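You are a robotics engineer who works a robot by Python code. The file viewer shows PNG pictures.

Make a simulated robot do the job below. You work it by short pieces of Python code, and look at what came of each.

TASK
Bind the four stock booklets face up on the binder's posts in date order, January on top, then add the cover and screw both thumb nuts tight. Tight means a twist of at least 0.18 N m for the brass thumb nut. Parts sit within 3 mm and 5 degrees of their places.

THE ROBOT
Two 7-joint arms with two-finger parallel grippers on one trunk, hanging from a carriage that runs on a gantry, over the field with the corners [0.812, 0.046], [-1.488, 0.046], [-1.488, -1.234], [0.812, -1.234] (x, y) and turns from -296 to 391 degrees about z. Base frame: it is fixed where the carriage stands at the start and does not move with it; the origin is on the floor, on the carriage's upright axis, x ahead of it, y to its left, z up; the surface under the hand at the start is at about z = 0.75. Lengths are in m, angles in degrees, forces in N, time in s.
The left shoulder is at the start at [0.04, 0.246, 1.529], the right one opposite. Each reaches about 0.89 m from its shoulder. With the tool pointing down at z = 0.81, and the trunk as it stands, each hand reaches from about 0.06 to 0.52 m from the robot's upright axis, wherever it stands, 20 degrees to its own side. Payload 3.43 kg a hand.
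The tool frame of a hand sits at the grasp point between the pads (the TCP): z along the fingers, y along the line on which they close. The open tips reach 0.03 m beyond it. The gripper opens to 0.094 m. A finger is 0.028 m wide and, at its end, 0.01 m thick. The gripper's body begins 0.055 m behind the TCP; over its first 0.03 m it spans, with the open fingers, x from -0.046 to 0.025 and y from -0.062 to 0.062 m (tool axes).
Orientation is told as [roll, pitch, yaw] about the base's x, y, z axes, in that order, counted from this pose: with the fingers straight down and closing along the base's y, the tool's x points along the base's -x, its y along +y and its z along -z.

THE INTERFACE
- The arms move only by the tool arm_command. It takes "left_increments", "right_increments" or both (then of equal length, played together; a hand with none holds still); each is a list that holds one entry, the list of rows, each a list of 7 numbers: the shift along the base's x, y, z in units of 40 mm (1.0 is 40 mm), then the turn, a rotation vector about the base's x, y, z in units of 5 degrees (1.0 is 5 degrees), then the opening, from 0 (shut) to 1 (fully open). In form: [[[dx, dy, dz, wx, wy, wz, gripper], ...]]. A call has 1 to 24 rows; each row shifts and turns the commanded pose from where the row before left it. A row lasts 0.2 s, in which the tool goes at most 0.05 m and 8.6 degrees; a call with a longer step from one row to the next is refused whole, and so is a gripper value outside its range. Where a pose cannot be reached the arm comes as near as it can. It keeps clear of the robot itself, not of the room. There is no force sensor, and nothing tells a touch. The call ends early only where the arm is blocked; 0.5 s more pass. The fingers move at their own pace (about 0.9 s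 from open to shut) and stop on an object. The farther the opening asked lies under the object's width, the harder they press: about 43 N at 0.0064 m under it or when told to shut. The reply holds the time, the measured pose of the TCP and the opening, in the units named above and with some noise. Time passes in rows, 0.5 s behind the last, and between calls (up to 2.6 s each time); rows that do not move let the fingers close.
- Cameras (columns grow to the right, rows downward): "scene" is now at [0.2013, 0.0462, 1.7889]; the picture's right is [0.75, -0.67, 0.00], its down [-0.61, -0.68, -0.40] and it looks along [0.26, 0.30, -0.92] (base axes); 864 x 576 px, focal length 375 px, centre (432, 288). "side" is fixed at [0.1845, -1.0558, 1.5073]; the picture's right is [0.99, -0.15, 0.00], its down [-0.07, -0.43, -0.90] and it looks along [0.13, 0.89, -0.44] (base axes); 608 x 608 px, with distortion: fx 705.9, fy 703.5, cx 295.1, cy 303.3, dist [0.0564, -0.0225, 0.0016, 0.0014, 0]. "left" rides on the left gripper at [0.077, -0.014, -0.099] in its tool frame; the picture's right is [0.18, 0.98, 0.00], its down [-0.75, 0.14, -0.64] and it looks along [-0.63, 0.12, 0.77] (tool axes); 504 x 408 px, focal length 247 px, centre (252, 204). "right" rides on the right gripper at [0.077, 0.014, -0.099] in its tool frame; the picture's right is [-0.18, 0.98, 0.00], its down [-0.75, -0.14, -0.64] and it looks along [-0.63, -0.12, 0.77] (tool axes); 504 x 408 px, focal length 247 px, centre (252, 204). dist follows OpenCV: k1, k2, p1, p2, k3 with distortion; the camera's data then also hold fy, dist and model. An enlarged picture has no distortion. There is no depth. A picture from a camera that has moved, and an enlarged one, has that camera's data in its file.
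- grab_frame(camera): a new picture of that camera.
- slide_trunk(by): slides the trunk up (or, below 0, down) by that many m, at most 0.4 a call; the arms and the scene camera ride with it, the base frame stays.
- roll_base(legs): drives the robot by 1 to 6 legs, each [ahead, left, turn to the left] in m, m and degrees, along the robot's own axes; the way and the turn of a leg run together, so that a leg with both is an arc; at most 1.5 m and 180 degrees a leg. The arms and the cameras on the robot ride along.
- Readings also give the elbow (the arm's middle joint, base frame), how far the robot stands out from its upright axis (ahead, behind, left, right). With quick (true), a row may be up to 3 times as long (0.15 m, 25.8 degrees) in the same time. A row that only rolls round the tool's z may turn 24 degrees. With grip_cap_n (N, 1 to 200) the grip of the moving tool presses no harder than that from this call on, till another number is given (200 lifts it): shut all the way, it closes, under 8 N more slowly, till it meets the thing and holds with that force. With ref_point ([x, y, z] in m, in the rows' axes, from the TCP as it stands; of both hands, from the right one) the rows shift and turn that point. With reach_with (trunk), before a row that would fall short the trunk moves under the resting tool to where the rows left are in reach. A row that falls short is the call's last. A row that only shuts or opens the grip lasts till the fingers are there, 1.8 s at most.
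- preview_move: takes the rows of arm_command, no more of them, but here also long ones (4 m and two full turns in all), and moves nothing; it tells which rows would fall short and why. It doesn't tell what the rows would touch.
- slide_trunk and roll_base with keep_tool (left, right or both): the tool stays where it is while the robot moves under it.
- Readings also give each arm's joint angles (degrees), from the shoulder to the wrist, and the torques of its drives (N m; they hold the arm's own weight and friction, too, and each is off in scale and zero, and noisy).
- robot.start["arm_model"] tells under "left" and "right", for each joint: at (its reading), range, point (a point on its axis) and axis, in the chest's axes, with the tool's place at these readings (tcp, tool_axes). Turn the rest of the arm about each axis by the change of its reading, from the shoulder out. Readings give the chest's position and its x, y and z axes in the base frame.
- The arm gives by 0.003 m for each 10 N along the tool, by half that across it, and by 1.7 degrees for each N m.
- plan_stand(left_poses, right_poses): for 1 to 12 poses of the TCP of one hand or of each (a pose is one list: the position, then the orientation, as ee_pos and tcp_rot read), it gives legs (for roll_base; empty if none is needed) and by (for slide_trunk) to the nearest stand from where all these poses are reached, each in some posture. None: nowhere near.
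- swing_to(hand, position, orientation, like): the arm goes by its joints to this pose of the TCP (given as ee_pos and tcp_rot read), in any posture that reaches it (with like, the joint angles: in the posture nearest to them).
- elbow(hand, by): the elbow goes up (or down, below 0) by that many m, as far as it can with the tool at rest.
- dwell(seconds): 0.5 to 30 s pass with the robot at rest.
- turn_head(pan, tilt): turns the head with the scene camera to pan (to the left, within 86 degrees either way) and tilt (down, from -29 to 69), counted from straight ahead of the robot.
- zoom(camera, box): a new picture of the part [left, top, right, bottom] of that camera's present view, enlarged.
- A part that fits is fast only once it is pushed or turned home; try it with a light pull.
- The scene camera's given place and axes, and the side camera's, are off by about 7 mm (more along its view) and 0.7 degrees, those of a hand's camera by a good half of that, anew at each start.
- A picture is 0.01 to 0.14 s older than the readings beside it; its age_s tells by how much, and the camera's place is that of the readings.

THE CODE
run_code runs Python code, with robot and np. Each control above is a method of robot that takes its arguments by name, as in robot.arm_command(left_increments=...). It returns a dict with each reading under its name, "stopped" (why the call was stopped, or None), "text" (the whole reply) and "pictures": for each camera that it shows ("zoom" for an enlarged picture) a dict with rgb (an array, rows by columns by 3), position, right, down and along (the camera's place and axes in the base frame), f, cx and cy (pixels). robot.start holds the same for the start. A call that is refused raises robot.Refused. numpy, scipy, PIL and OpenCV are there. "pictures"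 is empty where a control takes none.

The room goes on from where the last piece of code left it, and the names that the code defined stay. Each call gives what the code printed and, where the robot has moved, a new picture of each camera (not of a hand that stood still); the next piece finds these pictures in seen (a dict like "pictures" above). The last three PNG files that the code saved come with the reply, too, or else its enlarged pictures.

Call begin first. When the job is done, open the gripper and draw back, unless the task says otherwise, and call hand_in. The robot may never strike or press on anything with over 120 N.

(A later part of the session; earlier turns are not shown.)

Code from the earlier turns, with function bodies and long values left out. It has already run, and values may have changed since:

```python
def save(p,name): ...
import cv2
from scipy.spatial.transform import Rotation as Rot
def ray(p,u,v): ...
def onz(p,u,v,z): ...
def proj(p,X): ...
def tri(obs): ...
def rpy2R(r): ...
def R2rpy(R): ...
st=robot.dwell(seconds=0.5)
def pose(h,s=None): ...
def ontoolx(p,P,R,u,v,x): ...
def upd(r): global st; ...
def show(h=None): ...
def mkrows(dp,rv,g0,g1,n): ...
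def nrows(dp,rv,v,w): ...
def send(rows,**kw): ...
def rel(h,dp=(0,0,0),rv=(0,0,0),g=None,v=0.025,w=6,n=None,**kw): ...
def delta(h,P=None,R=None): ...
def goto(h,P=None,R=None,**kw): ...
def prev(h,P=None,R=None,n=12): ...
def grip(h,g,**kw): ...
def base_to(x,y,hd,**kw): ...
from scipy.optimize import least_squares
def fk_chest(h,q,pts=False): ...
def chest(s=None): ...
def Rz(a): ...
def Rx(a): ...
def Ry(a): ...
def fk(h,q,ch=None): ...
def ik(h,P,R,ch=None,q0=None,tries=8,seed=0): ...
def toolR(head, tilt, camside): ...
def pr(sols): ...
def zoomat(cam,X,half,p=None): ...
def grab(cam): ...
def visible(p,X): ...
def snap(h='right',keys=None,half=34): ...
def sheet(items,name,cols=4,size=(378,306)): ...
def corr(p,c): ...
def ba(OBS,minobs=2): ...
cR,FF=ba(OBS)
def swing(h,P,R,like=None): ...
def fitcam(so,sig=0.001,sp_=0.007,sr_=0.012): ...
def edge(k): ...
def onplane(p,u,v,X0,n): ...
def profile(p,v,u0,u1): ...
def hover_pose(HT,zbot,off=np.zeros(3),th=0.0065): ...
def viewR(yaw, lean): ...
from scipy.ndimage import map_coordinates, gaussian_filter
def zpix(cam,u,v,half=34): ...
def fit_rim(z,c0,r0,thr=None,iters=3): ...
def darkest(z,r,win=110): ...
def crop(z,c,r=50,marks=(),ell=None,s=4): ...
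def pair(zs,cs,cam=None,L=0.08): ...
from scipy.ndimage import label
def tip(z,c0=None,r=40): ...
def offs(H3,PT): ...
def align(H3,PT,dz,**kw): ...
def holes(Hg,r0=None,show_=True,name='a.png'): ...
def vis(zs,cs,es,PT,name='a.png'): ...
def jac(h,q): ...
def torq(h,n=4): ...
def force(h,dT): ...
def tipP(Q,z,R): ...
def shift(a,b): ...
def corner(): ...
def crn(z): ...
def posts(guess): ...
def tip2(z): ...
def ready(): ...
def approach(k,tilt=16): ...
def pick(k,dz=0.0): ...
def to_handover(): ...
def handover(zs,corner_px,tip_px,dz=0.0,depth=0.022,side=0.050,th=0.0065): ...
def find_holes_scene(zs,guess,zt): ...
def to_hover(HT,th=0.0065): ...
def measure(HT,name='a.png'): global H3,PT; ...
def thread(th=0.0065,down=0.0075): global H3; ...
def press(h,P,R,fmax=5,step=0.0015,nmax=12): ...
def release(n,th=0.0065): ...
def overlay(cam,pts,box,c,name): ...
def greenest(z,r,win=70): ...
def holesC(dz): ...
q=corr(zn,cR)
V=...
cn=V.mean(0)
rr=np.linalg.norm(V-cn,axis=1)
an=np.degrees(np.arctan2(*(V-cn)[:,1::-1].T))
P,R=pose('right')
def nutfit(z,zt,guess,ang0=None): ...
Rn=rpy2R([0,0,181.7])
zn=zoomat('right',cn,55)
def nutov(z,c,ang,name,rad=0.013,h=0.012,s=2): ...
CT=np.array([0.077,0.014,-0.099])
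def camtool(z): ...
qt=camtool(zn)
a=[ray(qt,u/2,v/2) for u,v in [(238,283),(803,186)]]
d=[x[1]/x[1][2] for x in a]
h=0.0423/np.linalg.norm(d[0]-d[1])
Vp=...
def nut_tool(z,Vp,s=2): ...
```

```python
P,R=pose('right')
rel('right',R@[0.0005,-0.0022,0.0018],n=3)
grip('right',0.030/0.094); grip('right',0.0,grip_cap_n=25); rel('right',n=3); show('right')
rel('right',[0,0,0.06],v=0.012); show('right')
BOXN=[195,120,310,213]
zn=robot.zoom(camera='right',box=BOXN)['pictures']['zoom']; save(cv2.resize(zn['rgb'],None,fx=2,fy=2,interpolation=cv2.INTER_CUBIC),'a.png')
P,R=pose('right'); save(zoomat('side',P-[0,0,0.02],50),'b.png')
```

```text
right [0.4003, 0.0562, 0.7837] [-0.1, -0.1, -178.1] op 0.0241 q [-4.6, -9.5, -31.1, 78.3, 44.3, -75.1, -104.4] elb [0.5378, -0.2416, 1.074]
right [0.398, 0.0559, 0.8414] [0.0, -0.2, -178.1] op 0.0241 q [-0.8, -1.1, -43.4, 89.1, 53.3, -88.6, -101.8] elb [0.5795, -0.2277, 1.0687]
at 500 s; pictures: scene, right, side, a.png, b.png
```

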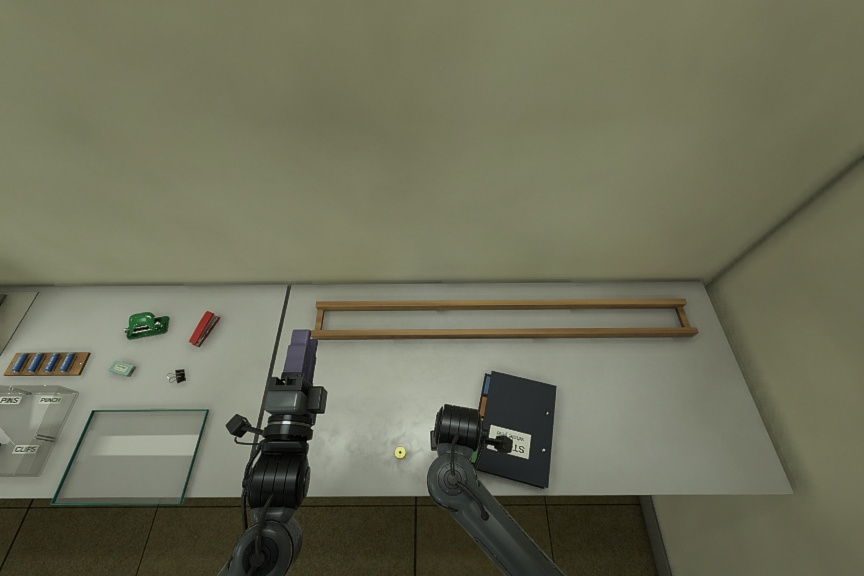

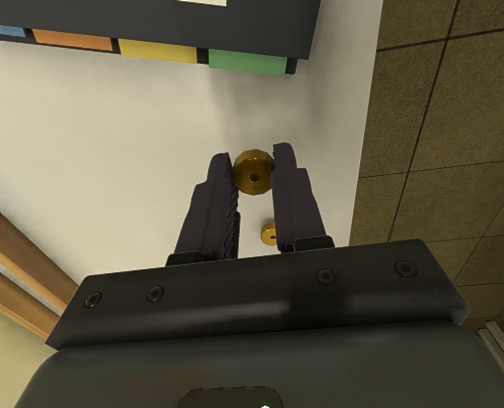

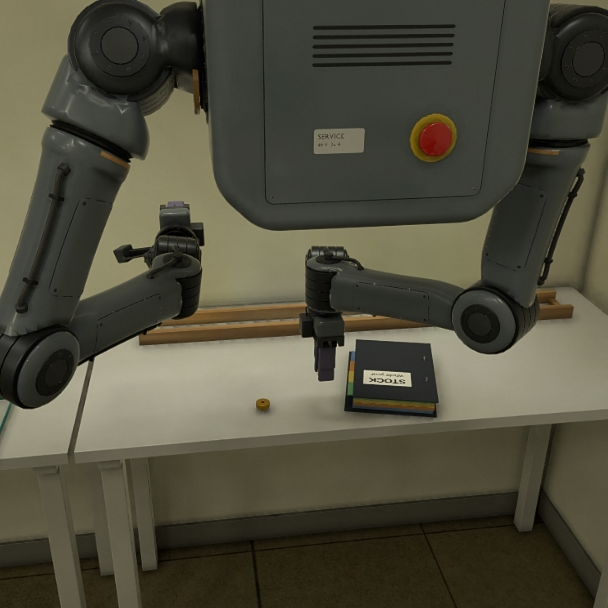

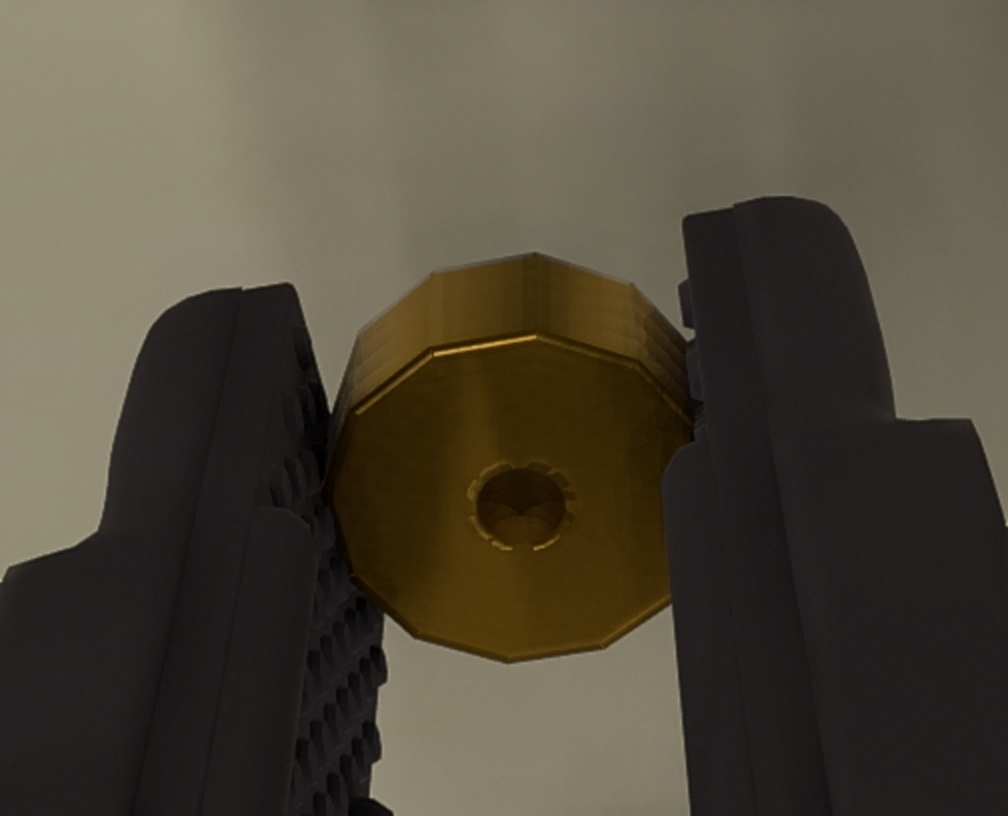

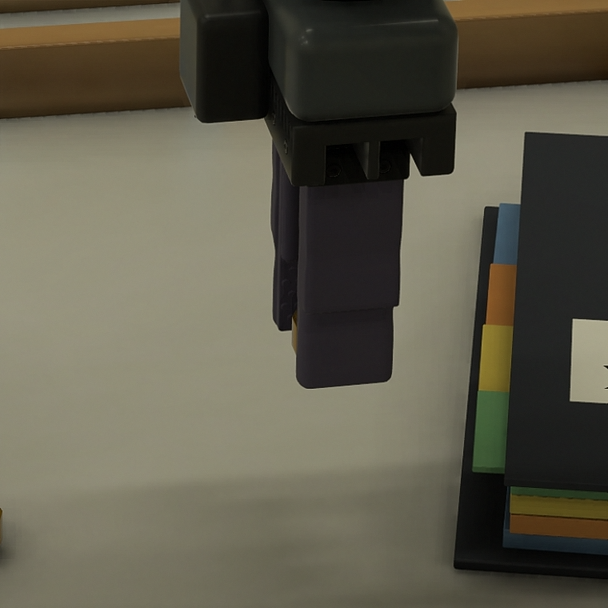

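```python
def nut_pnp(z,VK,s=2):
    qt=camtool(z)
    def f(x): return np.concatenate([proj(qt,x[:3]+0.013*np.array([np.cos(x[3]+np.radians(30*k)),np.sin(x[3]+np.radians(30*k)),0]))-np.array(uv)/s for k,uv in VK.items()])
    o=least_squares(f,[0,0,0.02,np.radians(15)]); print('nut in tool',o.x[:3]*1000,np.degrees(o.x[3]),'rms',np.sqrt(np.mean(o.fun**2))); return o.x[:3]
NT=nut_pnp(zn,{0:(538,331),1:(639,360),5:(603,648),6:(509,662),7:(415,638),8:(351,574),9:(329,494),10:(353,408),11:(430,349)})
Rs=rpy2R([0,0,190])
p1=np.array([0.597,0.0526,0.793]); p2=np.array([0.6174,0.130,0.793])
goto('right',p1+Rs@[-0.022,0,0]+[0,0,0.05],Rs); goto('right',p1+Rs@[-0.022,0,0]+[0,0,0.036],Rs,v=0.008); show('right')
zq=posts([p1,p2]); sheet([('p1',zq[0]),('p2',zq[1])],'a.png',cols=2,size=(504,408))
```

```text
nut in tool [-1.0266  0.4701 21.7487] 14.652295492077522 rms 0.7457741863209134
right [0.5753, 0.0479, 0.8325] [0.1, 0.0, -169.9] op 0.0241 q [-13.8, 0.7, -13.2, 100.6, 39.9, -86.3, -126.9] elb [0.6033, -0.2937, 1.074]
at 503 s; pictures: scene, right, side, a.png
```

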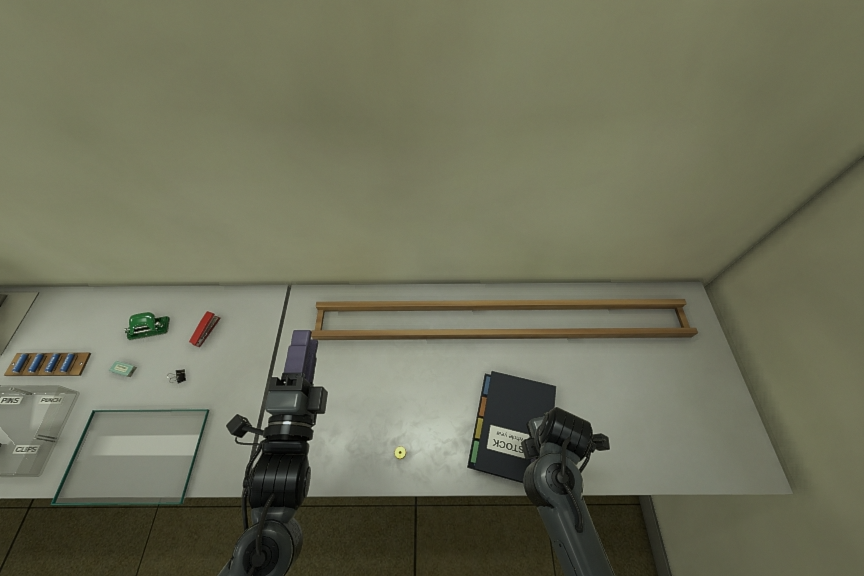

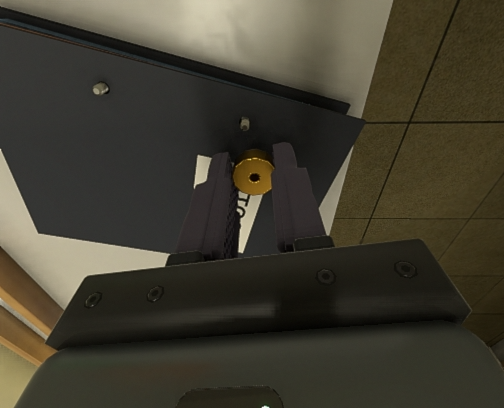

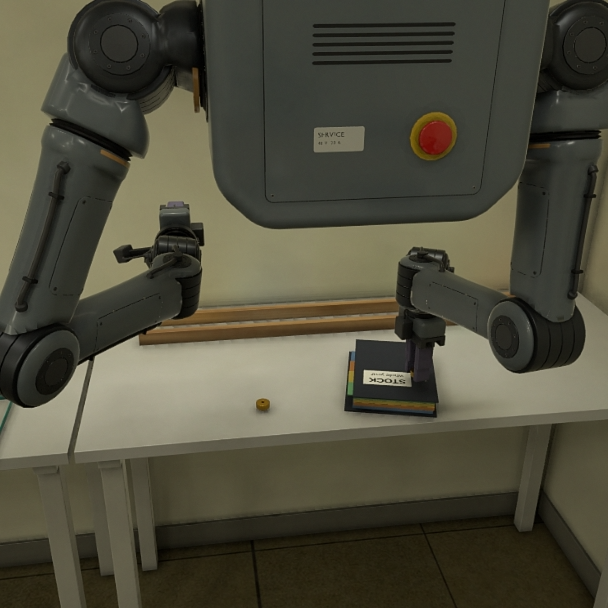

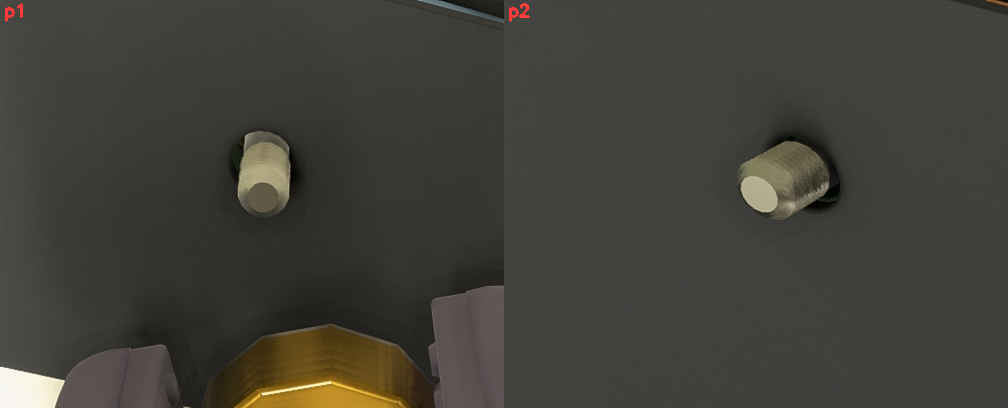

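```python
tq=[tip(zq[0],(263,197)),tip(zq[1],(254.5,194))]; print(tq)
def pair_tool(zs,cs,L=0.08):
    P,R=pose('right'); up=R.T@[0,0,-1.]
    rs=[ray(camtool(z),c[0]+.5,c[1]+.5) for z,c in zip(zs,cs)]; o=rs[0][0]
    a=[d/(d@up) for _,d in rs]; h=L/np.linalg.norm(a[0]-a[1]); return [o+h*x for x in a]
TT=pair_tool(zq,[t[0] for t in tq]); print(np.array(TT)*1000)
NB=NT+[0,0,0.012]
d=TT[0]-NB; print('post - nut bottom (tool)',d*1000)
P,R=pose('right')
# second reference: near spine corner of the cover
def zt(X,half=34): return zpix('right',*proj(camtool(grab('right')),X),half)
zc=zpix('right',360,122); save(cv2.resize(zc['rgb'],None,fx=2,fy=2),'a.png')
```

```text
[(array([261.944 , 198.1922]), np.float64(32.35124272377035)), (array([254.924 , 193.3018]), np.float64(34.00149271163735))]
[[ 22.458   -1.111   38.6285]
 [ 56.2189 -73.6381  38.5019]]
post - nut bottom (tool) [23.4845 -1.5811  4.8798]
at 503 s; pictures: a.png
```

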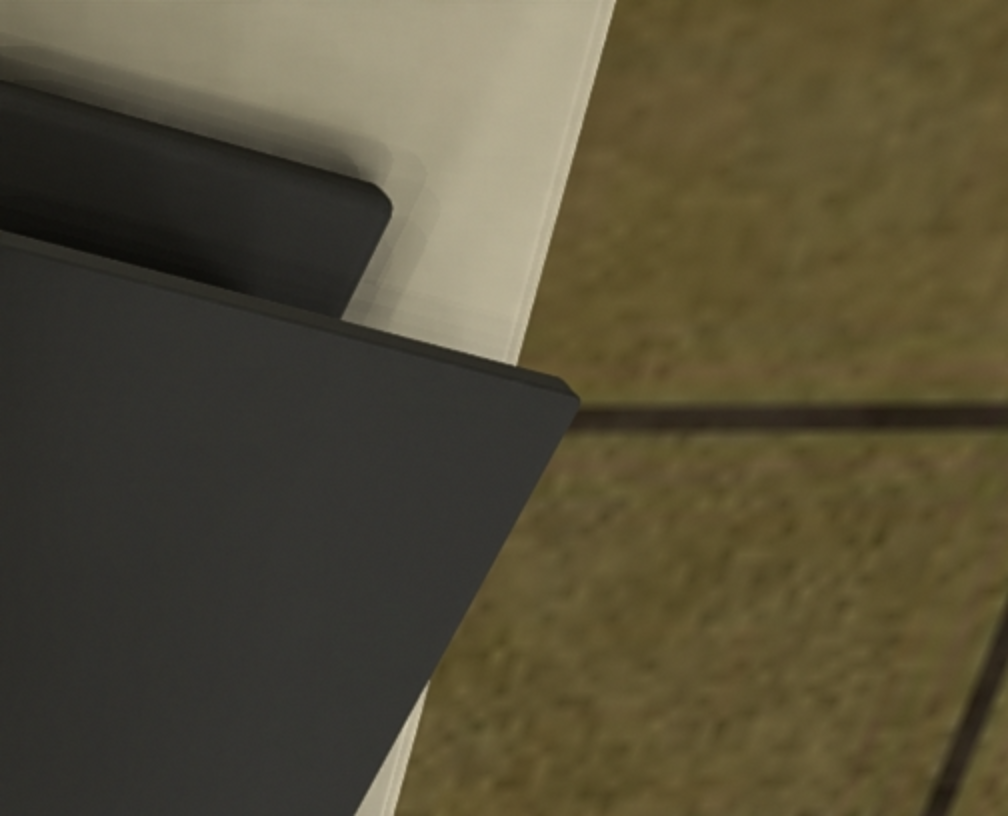

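```python
def darkcorner(z,dirv=(1,0.1)):
    im=gaussian_filter(z['rgb'].astype(float),(0.7,0.7,0)); sat=(im[...,0]-im[...,2])/(im.mean(2)+1)
    m=(sat<0.25)&(im.mean(2)<85); m=cv2.morphologyEx(m.astype(np.uint8),cv2.MORPH_OPEN,np.ones((3,3)))
    lab,n=label(m); big=np.argmax(np.bincount(lab.ravel())[1:])+1; ys,xs=np.nonzero(lab==big)
    s=xs*dirv[0]+ys*dirv[1]; k=s>s.max()-1.2; return np.array([xs[k].mean(),ys[k].mean()])
cc=darkcorner(zc); print(cc)
o,dv=ray(camtool(zc),*(cc+.5)); CC=o+dv*((TT[0][2]+0.009-o[2])/dv[2]); print(CC*1000,np.linalg.norm((CC-TT[0])[:2]))
REF=dict(post=TT[0].copy(),other=TT[1].copy(),corner=CC)
def track(guess):
    """guess: shift of the scene in the tool frame since REF; returns the post in the tool frame"""
    z2=zt(REF['other']+guess); z3=zt(REF['corner']+guess)
    c2=tip(z2,TIPF(z2))[0]; c3=darkcorner(z3,CDIR)
    def T(x,X): return REF['post']+Rz(x[3])@(X-REF['post'])+x[:3]
    f=lambda x:np.r_[proj(camtool(z2),T(x,REF['other']))-c2-.5,proj(camtool(z3),T(x,REF['corner']))-c3-.5,x[3]/2]
    o=least_squares(f,np.r_[guess,0]); sheet([('p',crop(z2,c2,marks=[(c2,(255,0,0))])),('c',crop(z3,c3,marks=[(c3,(255,0,0))]))],'a.png',cols=2,size=(300,300))
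    return o.x
def TIPF(z):
    g=z['rgb'].astype(float).mean(2); s=gaussian_filter(g,7)
    m=np.full_like(s,-1e9); m[144:264,192:312]=s[144:264,192:312]; v,u=np.unravel_index(np.argmax(m),m.shape); return (u,v)
CDIR=(1,0.1)
mv=np.array([d[0],d[1],d[2]-0.003]); rel('right',R@mv,v=0.005); x=track(-mv); print(x, 'post-nut',(REF['post']+x[:3]-NB)*1000)
```

```text
[287.5 203.5]
[ 9.1882 69.5969 47.6285] 0.07194226838657114
[-0.0244  0.0035  0.0017  0.4909] post-nut [-0.9591  1.8816  6.6084]
at 504 s; pictures: scene, right, side, a.png
```

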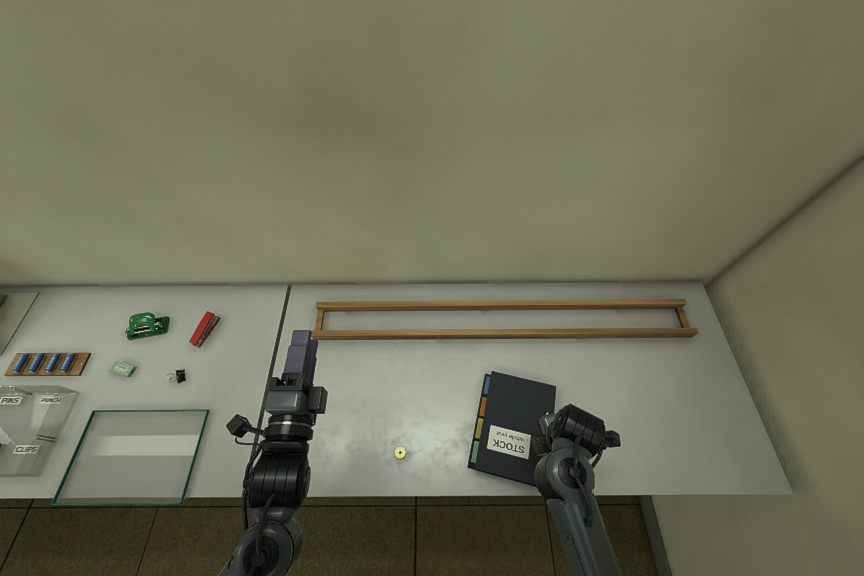

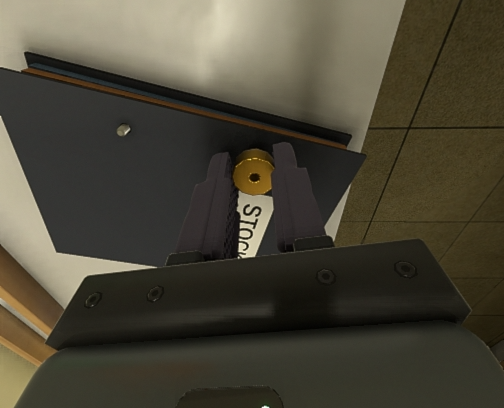

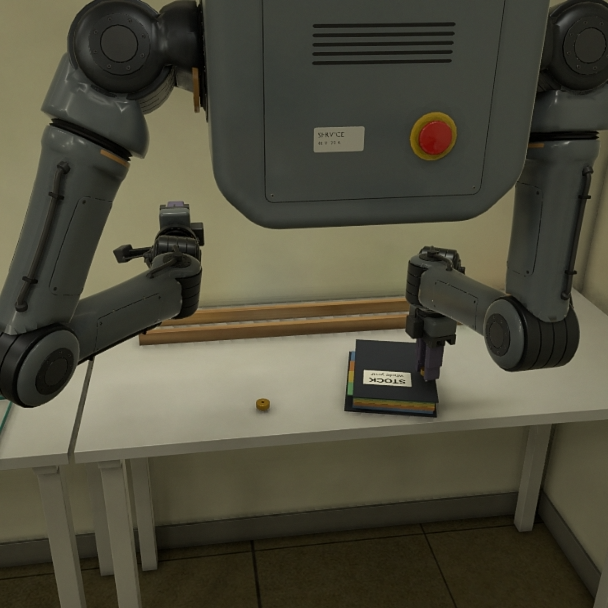

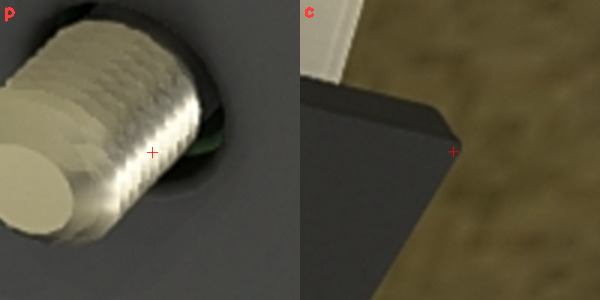

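```python
from scipy.ndimage import uniform_filter
def TIPF(z,w=45):
    im=z['rgb'].astype(float); g=im.mean(2); bg=np.median(g)
    m1=uniform_filter(g,17); sd=np.sqrt(np.maximum(uniform_filter(g*g,17)-m1*m1,0))
    sc=np.where(m1>bg*1.35,sd/m1,1e9); m=np.full_like(sc,1e9); m[204-w:204+w,252-w:252+w]=sc[204-w:204+w,252-w:252+w]
    v,u=np.unravel_index(np.argmin(m),m.shape); return (u,v)
def tip(z,c0=None,tol=0.05):
    g=gaussian_filter(z['rgb'].astype(float).mean(2),1.0); u,v=int(c0[0]),int(c0[1])
    val=np.median(g[v-3:v+4,u-3:u+4]); m=(np.abs(g-val)<tol*val).astype(np.uint8)
    m=cv2.morphologyEx(m,cv2.MORPH_OPEN,cv2.getStructuringElement(cv2.MORPH_ELLIPSE,(13,13)))
    lab,_=label(m); ys,xs=np.nonzero(lab==lab[v,u])
    return np.array([xs.mean(),ys.mean()]),2*np.sqrt(len(xs)/np.pi)
print([tip(z,TIPF(z)) for z in zq])
x=track(-mv); print(x, 'post-nut',(REF['post']+x[:3]-NB)*1000)
```

```text
[(array([262.3365, 197.2638]), np.float64(28.38944578214513)), (array([254.8296, 193.4708]), np.float64(32.684063058818154))]
[-0.0227  0.0017 -0.0024 -0.1361] post-nut [0.827  0.156  2.5288]
at 504 s; pictures: a.png
```

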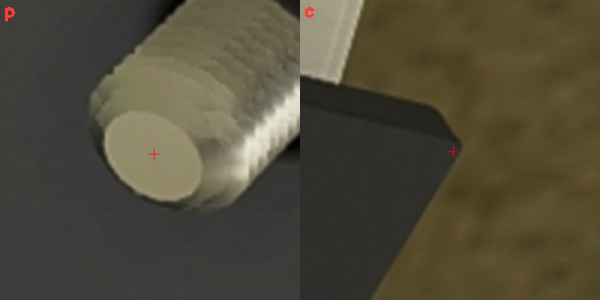

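```python
for it in range(4):
    e=REF['post']+x[:3]-NB
    if np.linalg.norm(e[:2])<0.0006: break
    m_=np.array([e[0]*0.6,e[1]*0.6,0]); rel('right',R@m_,n=1); x=track(x[:3]-m_); print('post-nut',(REF['post']+x[:3]-NB)*1000)
rel('right',[0,0,-0.001],n=1); x=track(x[:3]-[0,0,0.001]); T0=torq('right'); print('post-nut',(REF['post']+x[:3]-NB)*1000)
for i in range(9):
    rel('right',[0,0,-0.001],n=1); f=force('right',torq('right',3)-T0); x=track(x[:3]); print(st['right_ee_pos'],f.round(1),'post-nut',((REF['post']+x[:3]-NB)*1000).round(2))
    if f[2]>2.5: break
zn2=robot.zoom(camera='right',box=BOXN)['pictures']['zoom']; save(cv2.resize(zn2['rgb'],None,fx=2,fy=2,interpolation=cv2.INTER_CUBIC),'b.png')
```

```text
post-nut [0.9838 0.1597 2.4882]
post-nut [-0.2951 -0.1042  3.5061]
post-nut [-0.212  -0.3997  2.1181]
[0.598, 0.0541, 0.8286] [-0.6  0.6 -2.2] post-nut [-0.12 -0.2   1.08]
[0.6002, 0.0524, 0.8267] [-0.9  0.3 -1.4] post-nut [-1.3  -0.36 -0.15]
[0.5987, 0.0539, 0.8269] [-0.6  0.4 -1.2] post-nut [-0.32 -0.28 -0.3 ]
[0.5987, 0.054, 0.8267] [-0.5 -0.2  1.3] post-nut [-0.35 -0.18 -0.46]
[0.5989, 0.0535, 0.8256] [ 0.  -1.1  4.7] post-nut [-0.81  0.35 -0.85]
at 514 s; pictures: scene, right, side, a.png, b.png
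```

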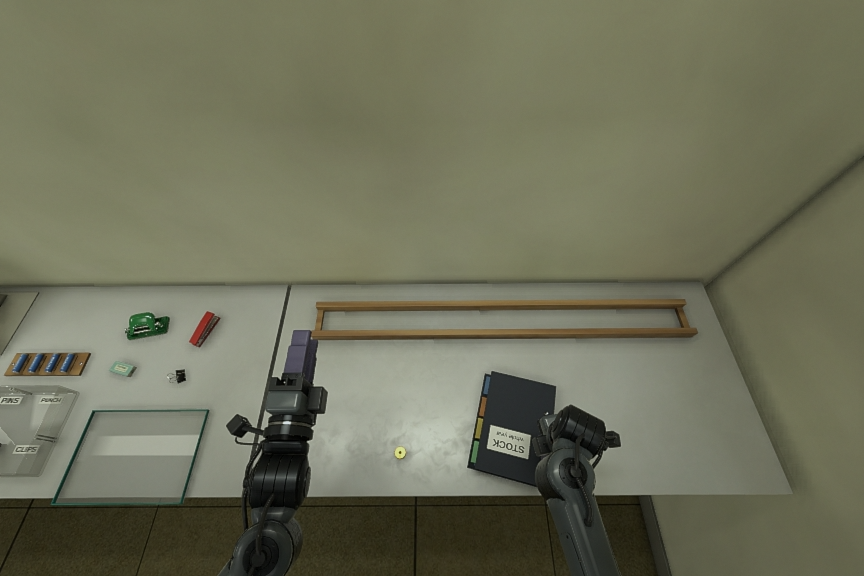

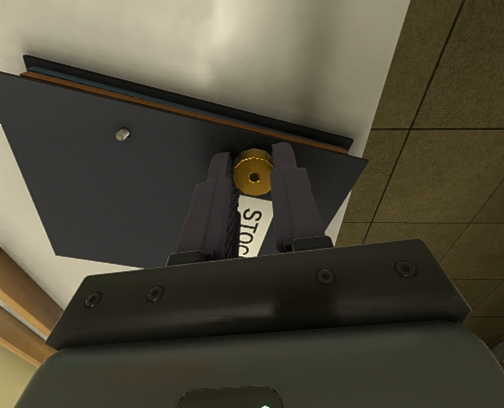

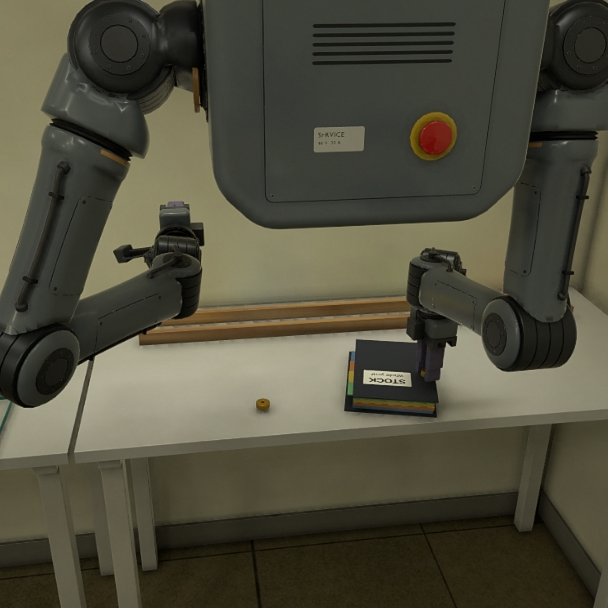

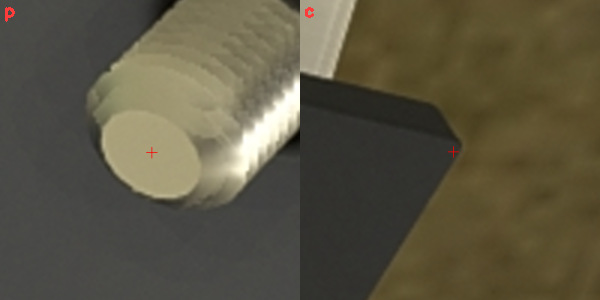

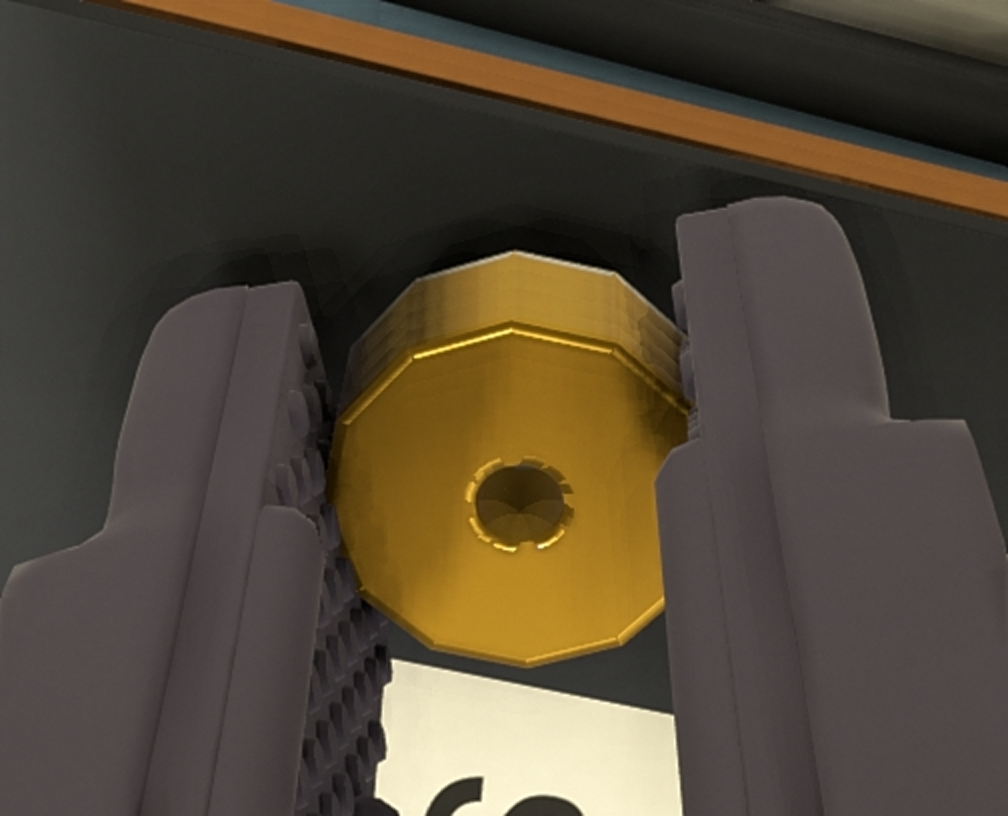

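```python
def nut_pnp6(z,VK,VB={},s=2):
    qt=camtool(z)
    def f(x):
        Rm=Rot.from_rotvec([x[4],x[5],0]).as_matrix()
        pt=lambda k,h:x[:3]+Rm@np.array([0.013*np.cos(x[3]+np.radians(30*k)),0.013*np.sin(x[3]+np.radians(30*k)),h])
        return np.concatenate([proj(qt,pt(k,0))-np.array(uv)/s for k,uv in VK.items()]+[proj(qt,pt(k,x[6]))-np.array(uv)/s for k,uv in VB.items()]+[[(x[6]-0.011)/0.002]])
    o=least_squares(f,[0,0,0.02,np.radians(15),0,0,0.011]); print('nut',o.x[:3]*1000,'ang,tx,ty',np.degrees(o.x[3:6]),'h',o.x[6]*1000,'rms',np.sqrt(np.mean(o.fun**2))); return o.x
nut_pnp6(zn,{0:(538,331),1:(639,360),5:(603,648),6:(509,662),7:(415,638),8:(351,574),9:(329,494),10:(353,408),11:(430,349)},{0:(535,253),1:(632,283),11:(432,272),10:(359,331)})
nut_pnp6(zn2,{0:(513,322),1:(617,344),5:(620,644),6:(526,666),7:(431,648),8:(361,591),10:(341,420),11:(410,352)},{0:(515,251),1:(615,272),11:(415,281),10:(350,347)})
show('right'); print(st['right_joint torques'])
```

```text
nut [-0.9718  0.4636 21.7404] ang,tx,ty [14.7731  1.2031  0.072 ] h 10.224123875812218 rms 0.7673813051551516
nut [-0.4299  0.4471 21.1221] ang,tx,ty [ 8.5077  0.7989 -2.5716] h 10.347482324852939 rms 0.6183232143660944
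right [0.5989, 0.0535, 0.8256] [-0.2, -0.1, -169.8] op 0.0235 q [-13.5, -1.5, -7.1, 99.3, 36.3, -85.0, -129.9] elb [0.596, -0.2924, 1.0746]
[4.8, -0.63, -0.69, 5.38, 0.04, 0.25, -0.04]
at 514 s; pictures: none, as the robot has not moved
```

```python
o,dv=ray(camtool(zq[0]),331,381); print('hover near vertex in zn px',proj(camtool(zn),o+dv*0.13)*2)
print('q left',st['left_joint angles'])
for hd_,tl,cs,P in [(55,25,-1,[0.585,-0.105,0.755]),(50,30,-1,[0.575,-0.10,0.75]),(75,25,1,[0.505,-0.104,0.775]),(20,25,1,[0.44,-0.02,0.81])]:
    Rl=toolR(hd_,tl,cs); cam=np.array(P)+Rl@[0.077,-0.014,-0.099]
    print(hd_,tl,cs,'cam',cam,'post in tool',Rl.T@(p1-P)); pr(ik('left',np.array(P),Rl,tries=4))
```

```text
hover near vertex in zn px [535.2448 335.1576]
q left [-21.6, 25.7, -28.0, 121.8, 35.5, -6.1, -81.6]
55 25 -1 cam [ 0.6    -0.2178  0.8095] post in tool [-0.0806 -0.0919  0.1072]
50 30 -1 cam [ 0.5834 -0.2098  0.8116] post in tool [-0.0812 -0.1028  0.092 ]
    [-11. -15. -68.  41.  32.  12.  96.] marg 8 elbow [ 0.228  -0.2954  1.0931]
75 25 1 cam [ 0.4059 -0.1765  0.8042] post in tool [-0.0483  0.0903  0.1511]
    [-22. -19. -54.  42.  48.  27. -80.] marg 4 elbow [ 0.2503 -0.3438  1.1142]
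20 25 1 cam [0.3238 0.0196 0.8392] post in tool [0.0145 0.0574 0.1634]
    [ 16.  26. -89.  82.  10.   4. -66.] marg 49 elbow [-0.0041 -0.1566  1.1025]
    [  1.  22. -65.  82.  -8.   4. -82.] marg 45 elbow [ 0.0103 -0.2238  1.086 ]
    [ -8.  16. -47.  81. -21.   1. -95.] marg 39 elbow [ 0.0405 -0.2703  1.0782]
at 514 s; pictures: none, as the robot has not moved
```

```python
goto('left',[0.30,-0.03,0.90],toolR(45,12,1),g=0.0); show('left')
goto('left',[0.44,-0.045,0.815],toolR(42,12,1),v=0.015); show('left')
zl=zoomat('left',p1,34); save(cv2.resize(zl['rgb'],None,fx=2,fy=2,interpolation=cv2.INTER_CUBIC),'a.png')
```

```text
left [0.2999, -0.0302, 0.9007] [78.1, 0.1, -45.3] op 0.0 q [-24.8, 36.6, -47.9, 103.8, 11.7, 16.5, -81.2] elb [-0.0718, -0.3428, 1.1397]
left [0.4407, -0.0456, 0.8146] [77.9, 0.0, -47.6] op 0.0 q [-15.5, 13.3, -56.5, 75.5, 11.6, 22.3, -89.4] elb [0.0628, -0.3158, 1.0812]
at 520 s; pictures: scene, left, side, a.png
```

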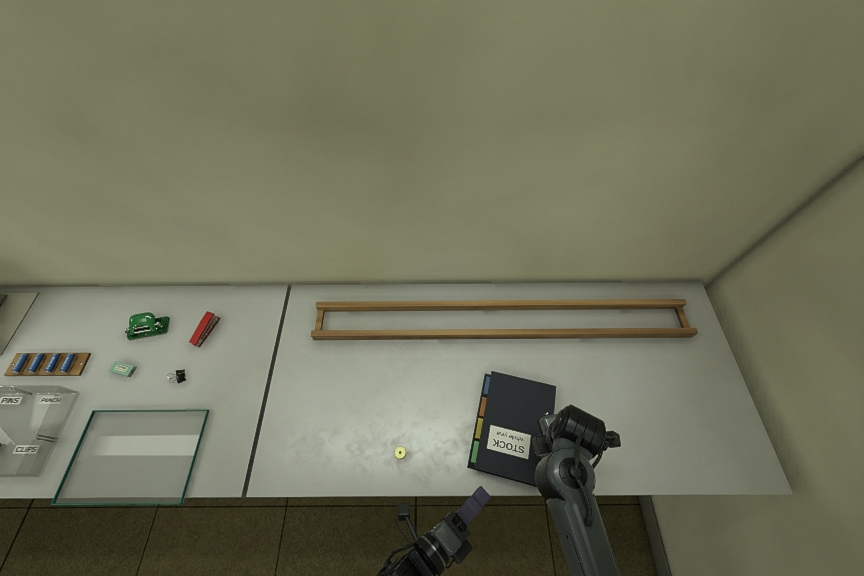

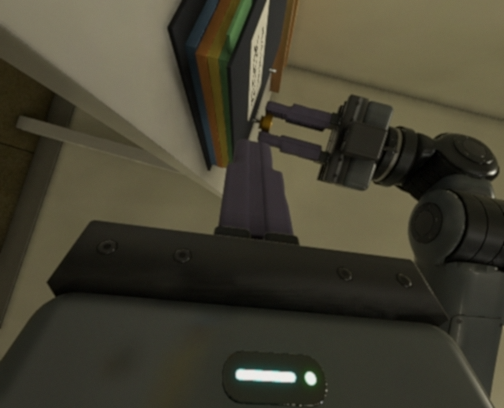

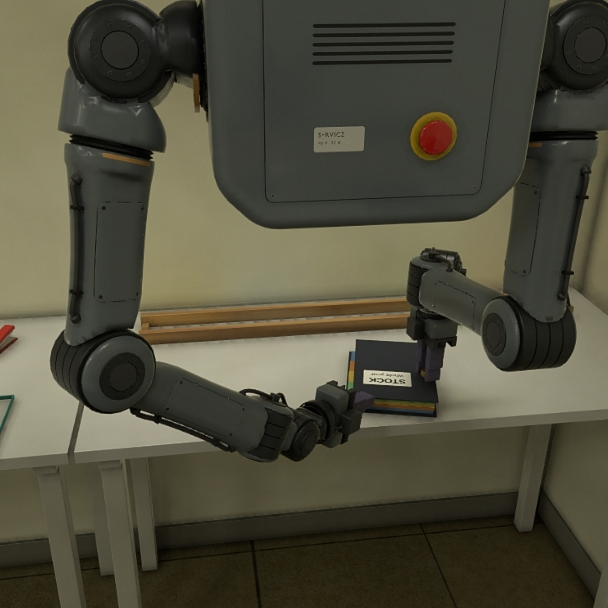

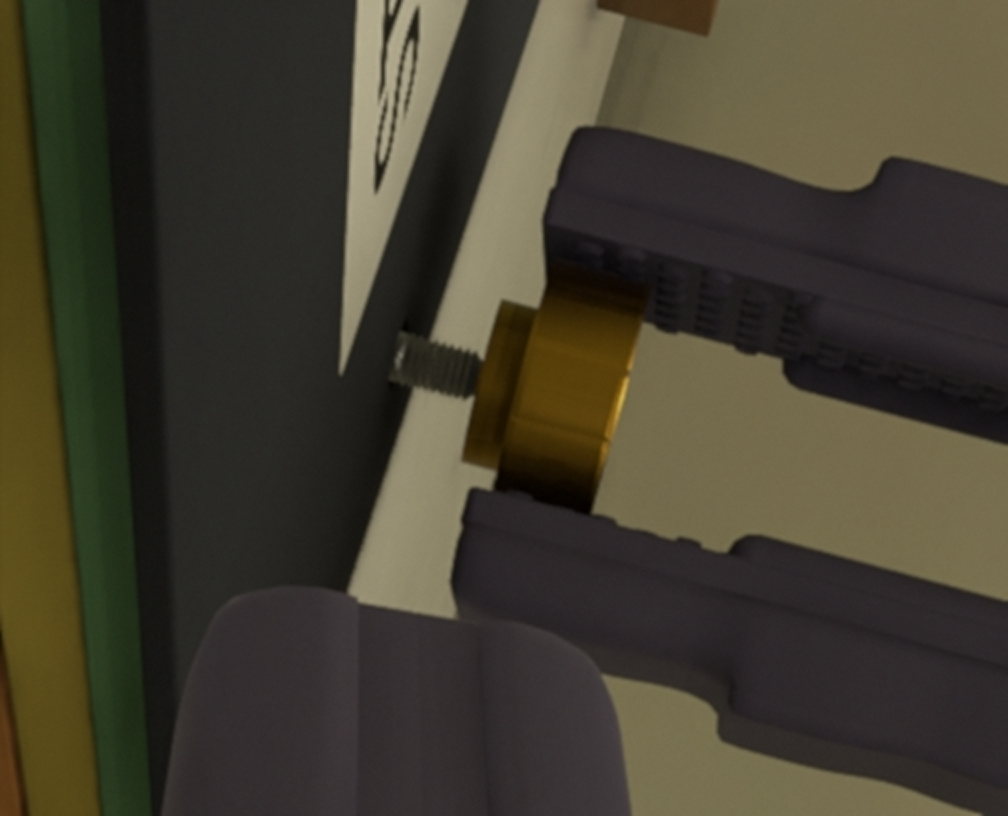

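```python
BL=None
def sideview(X=None,half=17):
    z=zoomat('left',p1 if X is None else X,34); a=z['rgb'][104:304,128:376]
    return cv2.resize(a,None,fx=2,fy=2,interpolation=cv2.INTER_CUBIC)
ims=[('0',sideview())]
for i in range(3):
    rel('right',[0,0,0.0015],n=1); f=force('right',torq('right',3)-T0); x=track(x[:3]); print(st['right_ee_pos'],st['right_opening'],f.round(1),'post-nut',((REF['post']+x[:3]-NB)*1000).round(2)); ims.append((str(i+1),sideview()))
    if f[2]<-5.5: break
sheet(ims,'a.png',cols=2,size=(744,600))
zn3=robot.zoom(camera='right',box=BOXN)['pictures']['zoom']; save(cv2.resize(zn3['rgb'],None,fx=2,fy=2,interpolation=cv2.INTER_CUBIC),'b.png')
```

```text
[0.5989, 0.0535, 0.8256] 0.0235 [-0.4  1.1  2. ] post-nut [-0.77  0.43 -0.86]
[0.5992, 0.0532, 0.8261] 0.0235 [-0.1  0.2 -1.2] post-nut [-0.58 -0.68  0.1 ]
[0.598, 0.0523, 0.8297] 0.0235 [-0.6  0.3 -0.9] post-nut [ 0.18 -0.48  1.54]
at 524 s; pictures: scene, side, a.png, b.png
```

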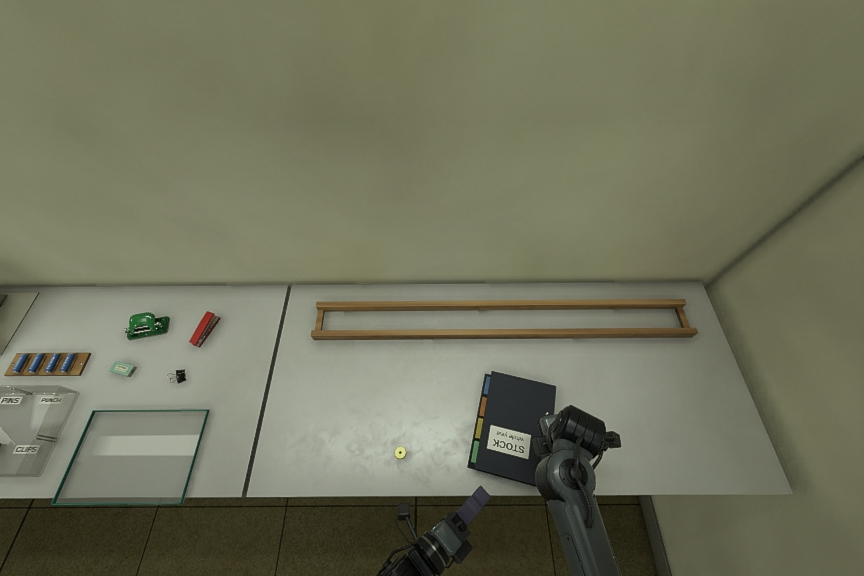

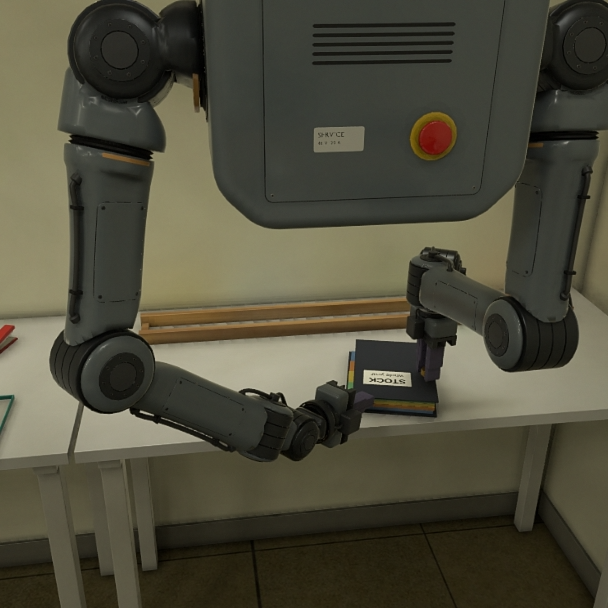

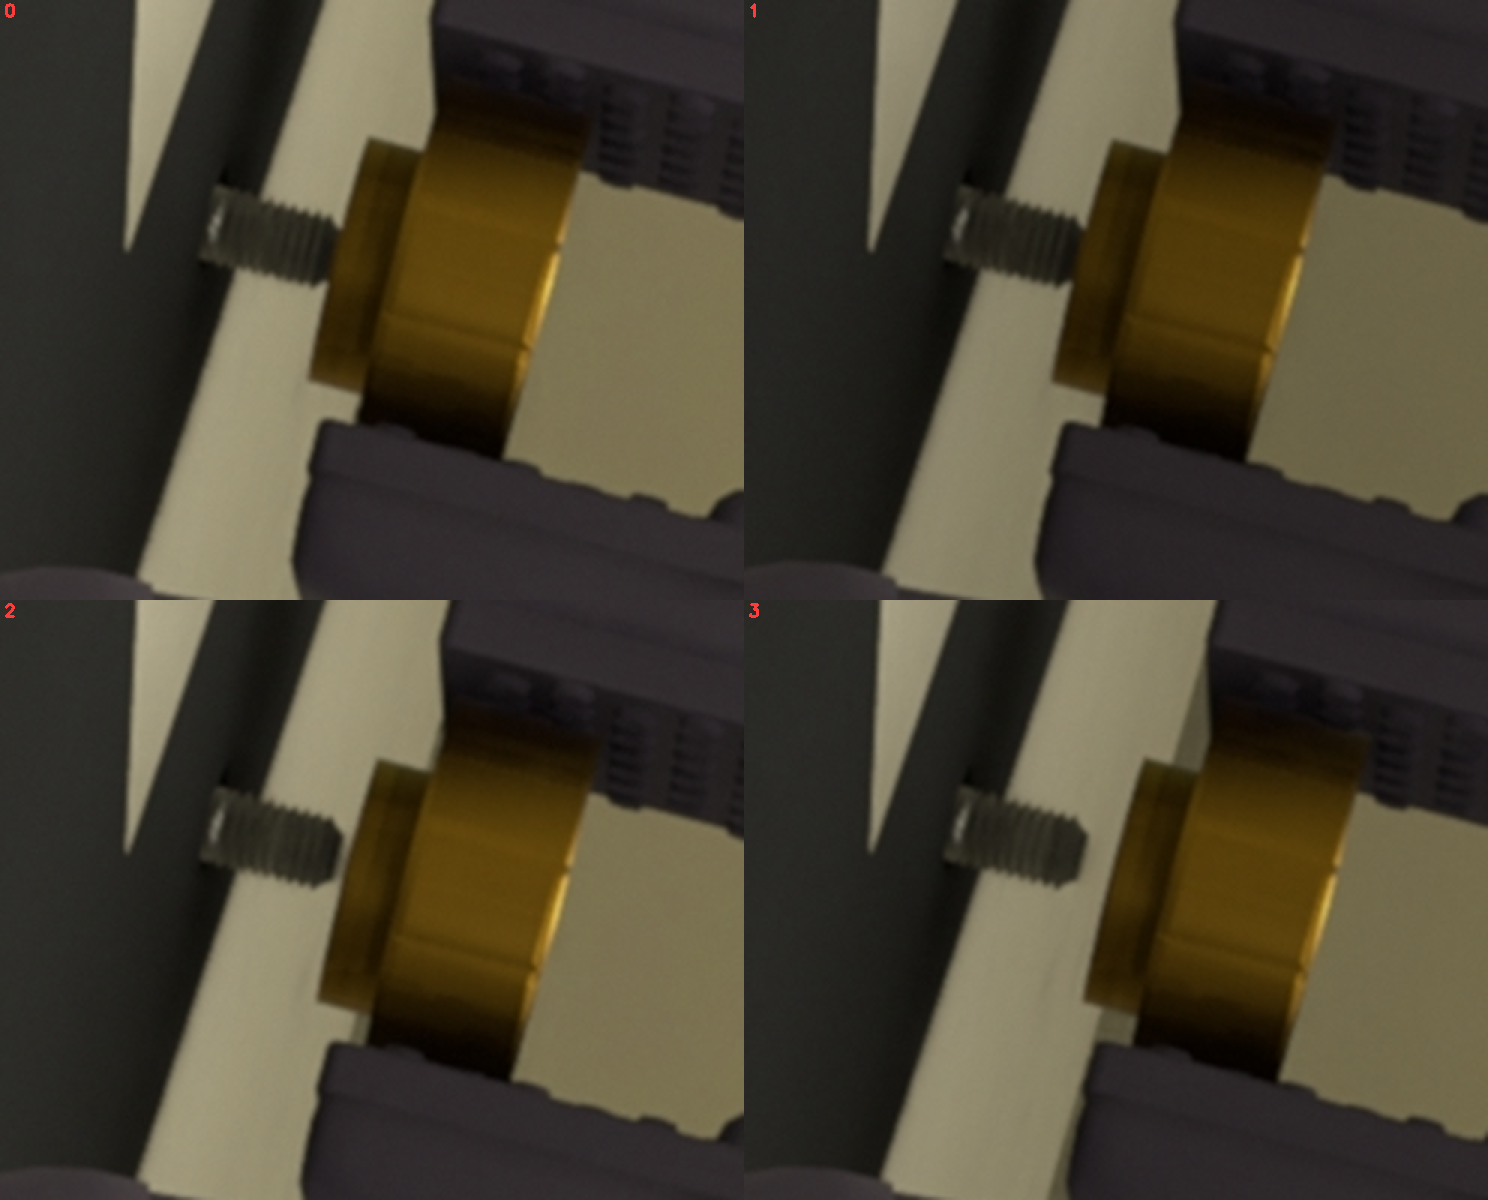

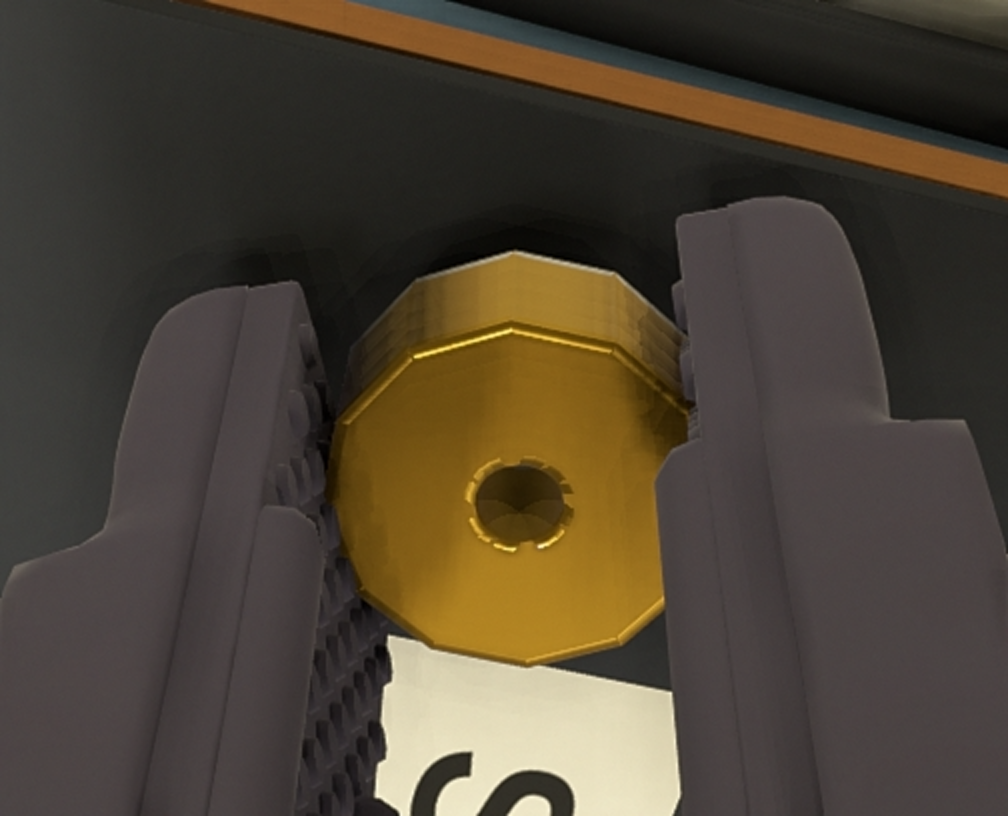

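```python
rel('right',[0,0,0.003],n=2); P,R=pose('right')
rel('right',R@[-0.028,0,0],v=0.007); rel('right',[0,0,-0.010],v=0.004); T0=torq('right')
for i in range(9):
    rel('right',[0,0,-0.001],n=1); f=force('right',torq('right',3)-T0); print(st['right_ee_pos'],st['right_opening'],f.round(1))
    if f[2]>6: break
P,R=pose('right'); sv=sideview(P-[0,0,0.028])
zq=posts([p1,p2]); tq=[tip(z,TIPF(z)) for z in zq]; print(tq); TT=pair_tool(zq,[t[0] for t in tq]); print(np.array(TT)*1000)
zn3=robot.zoom(camera='right',box=BOXN)['pictures']['zoom']; save(cv2.resize(zn3['rgb'],None,fx=2,fy=2,interpolation=cv2.INTER_CUBIC),'b.png')
sheet([('side',sv),('p1',zq[0]),('p2',zq[1])],'a.png',cols=3,size=(504,408))
```

```text
[0.5707, 0.0475, 0.8211] 0.0235 [ 0.2 -0.4  1.3]
[0.5711, 0.0469, 0.8206] 0.0235 [ 0.7 -0.2  0.3]
[0.5716, 0.0477, 0.8192] 0.0235 [ 0.4 -0.1  0.6]
[0.5711, 0.0475, 0.8183] 0.0235 [ 0.4 -0.4  0.8]
[0.572, 0.0484, 0.8173] 0.0235 [ 0.2 -0.2  1.2]
[0.572, 0.0486, 0.8173] 0.0235 [ 0.9 -1.2  4.6]
[0.5721, 0.0488, 0.8172] 0.0235 [ 0.1 -1.9  6.6]
[(array([265.6505, 174.1039]), np.float64(26.654599339742866)), (array([262.8329, 197.8991]), np.float64(36.40662530459675))]
[[ 27.8356   0.9654  25.0383]
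 [ 59.4036 -72.5424  25.2949]]
at 539 s; pictures: scene, right, side, b.png, a.png
```

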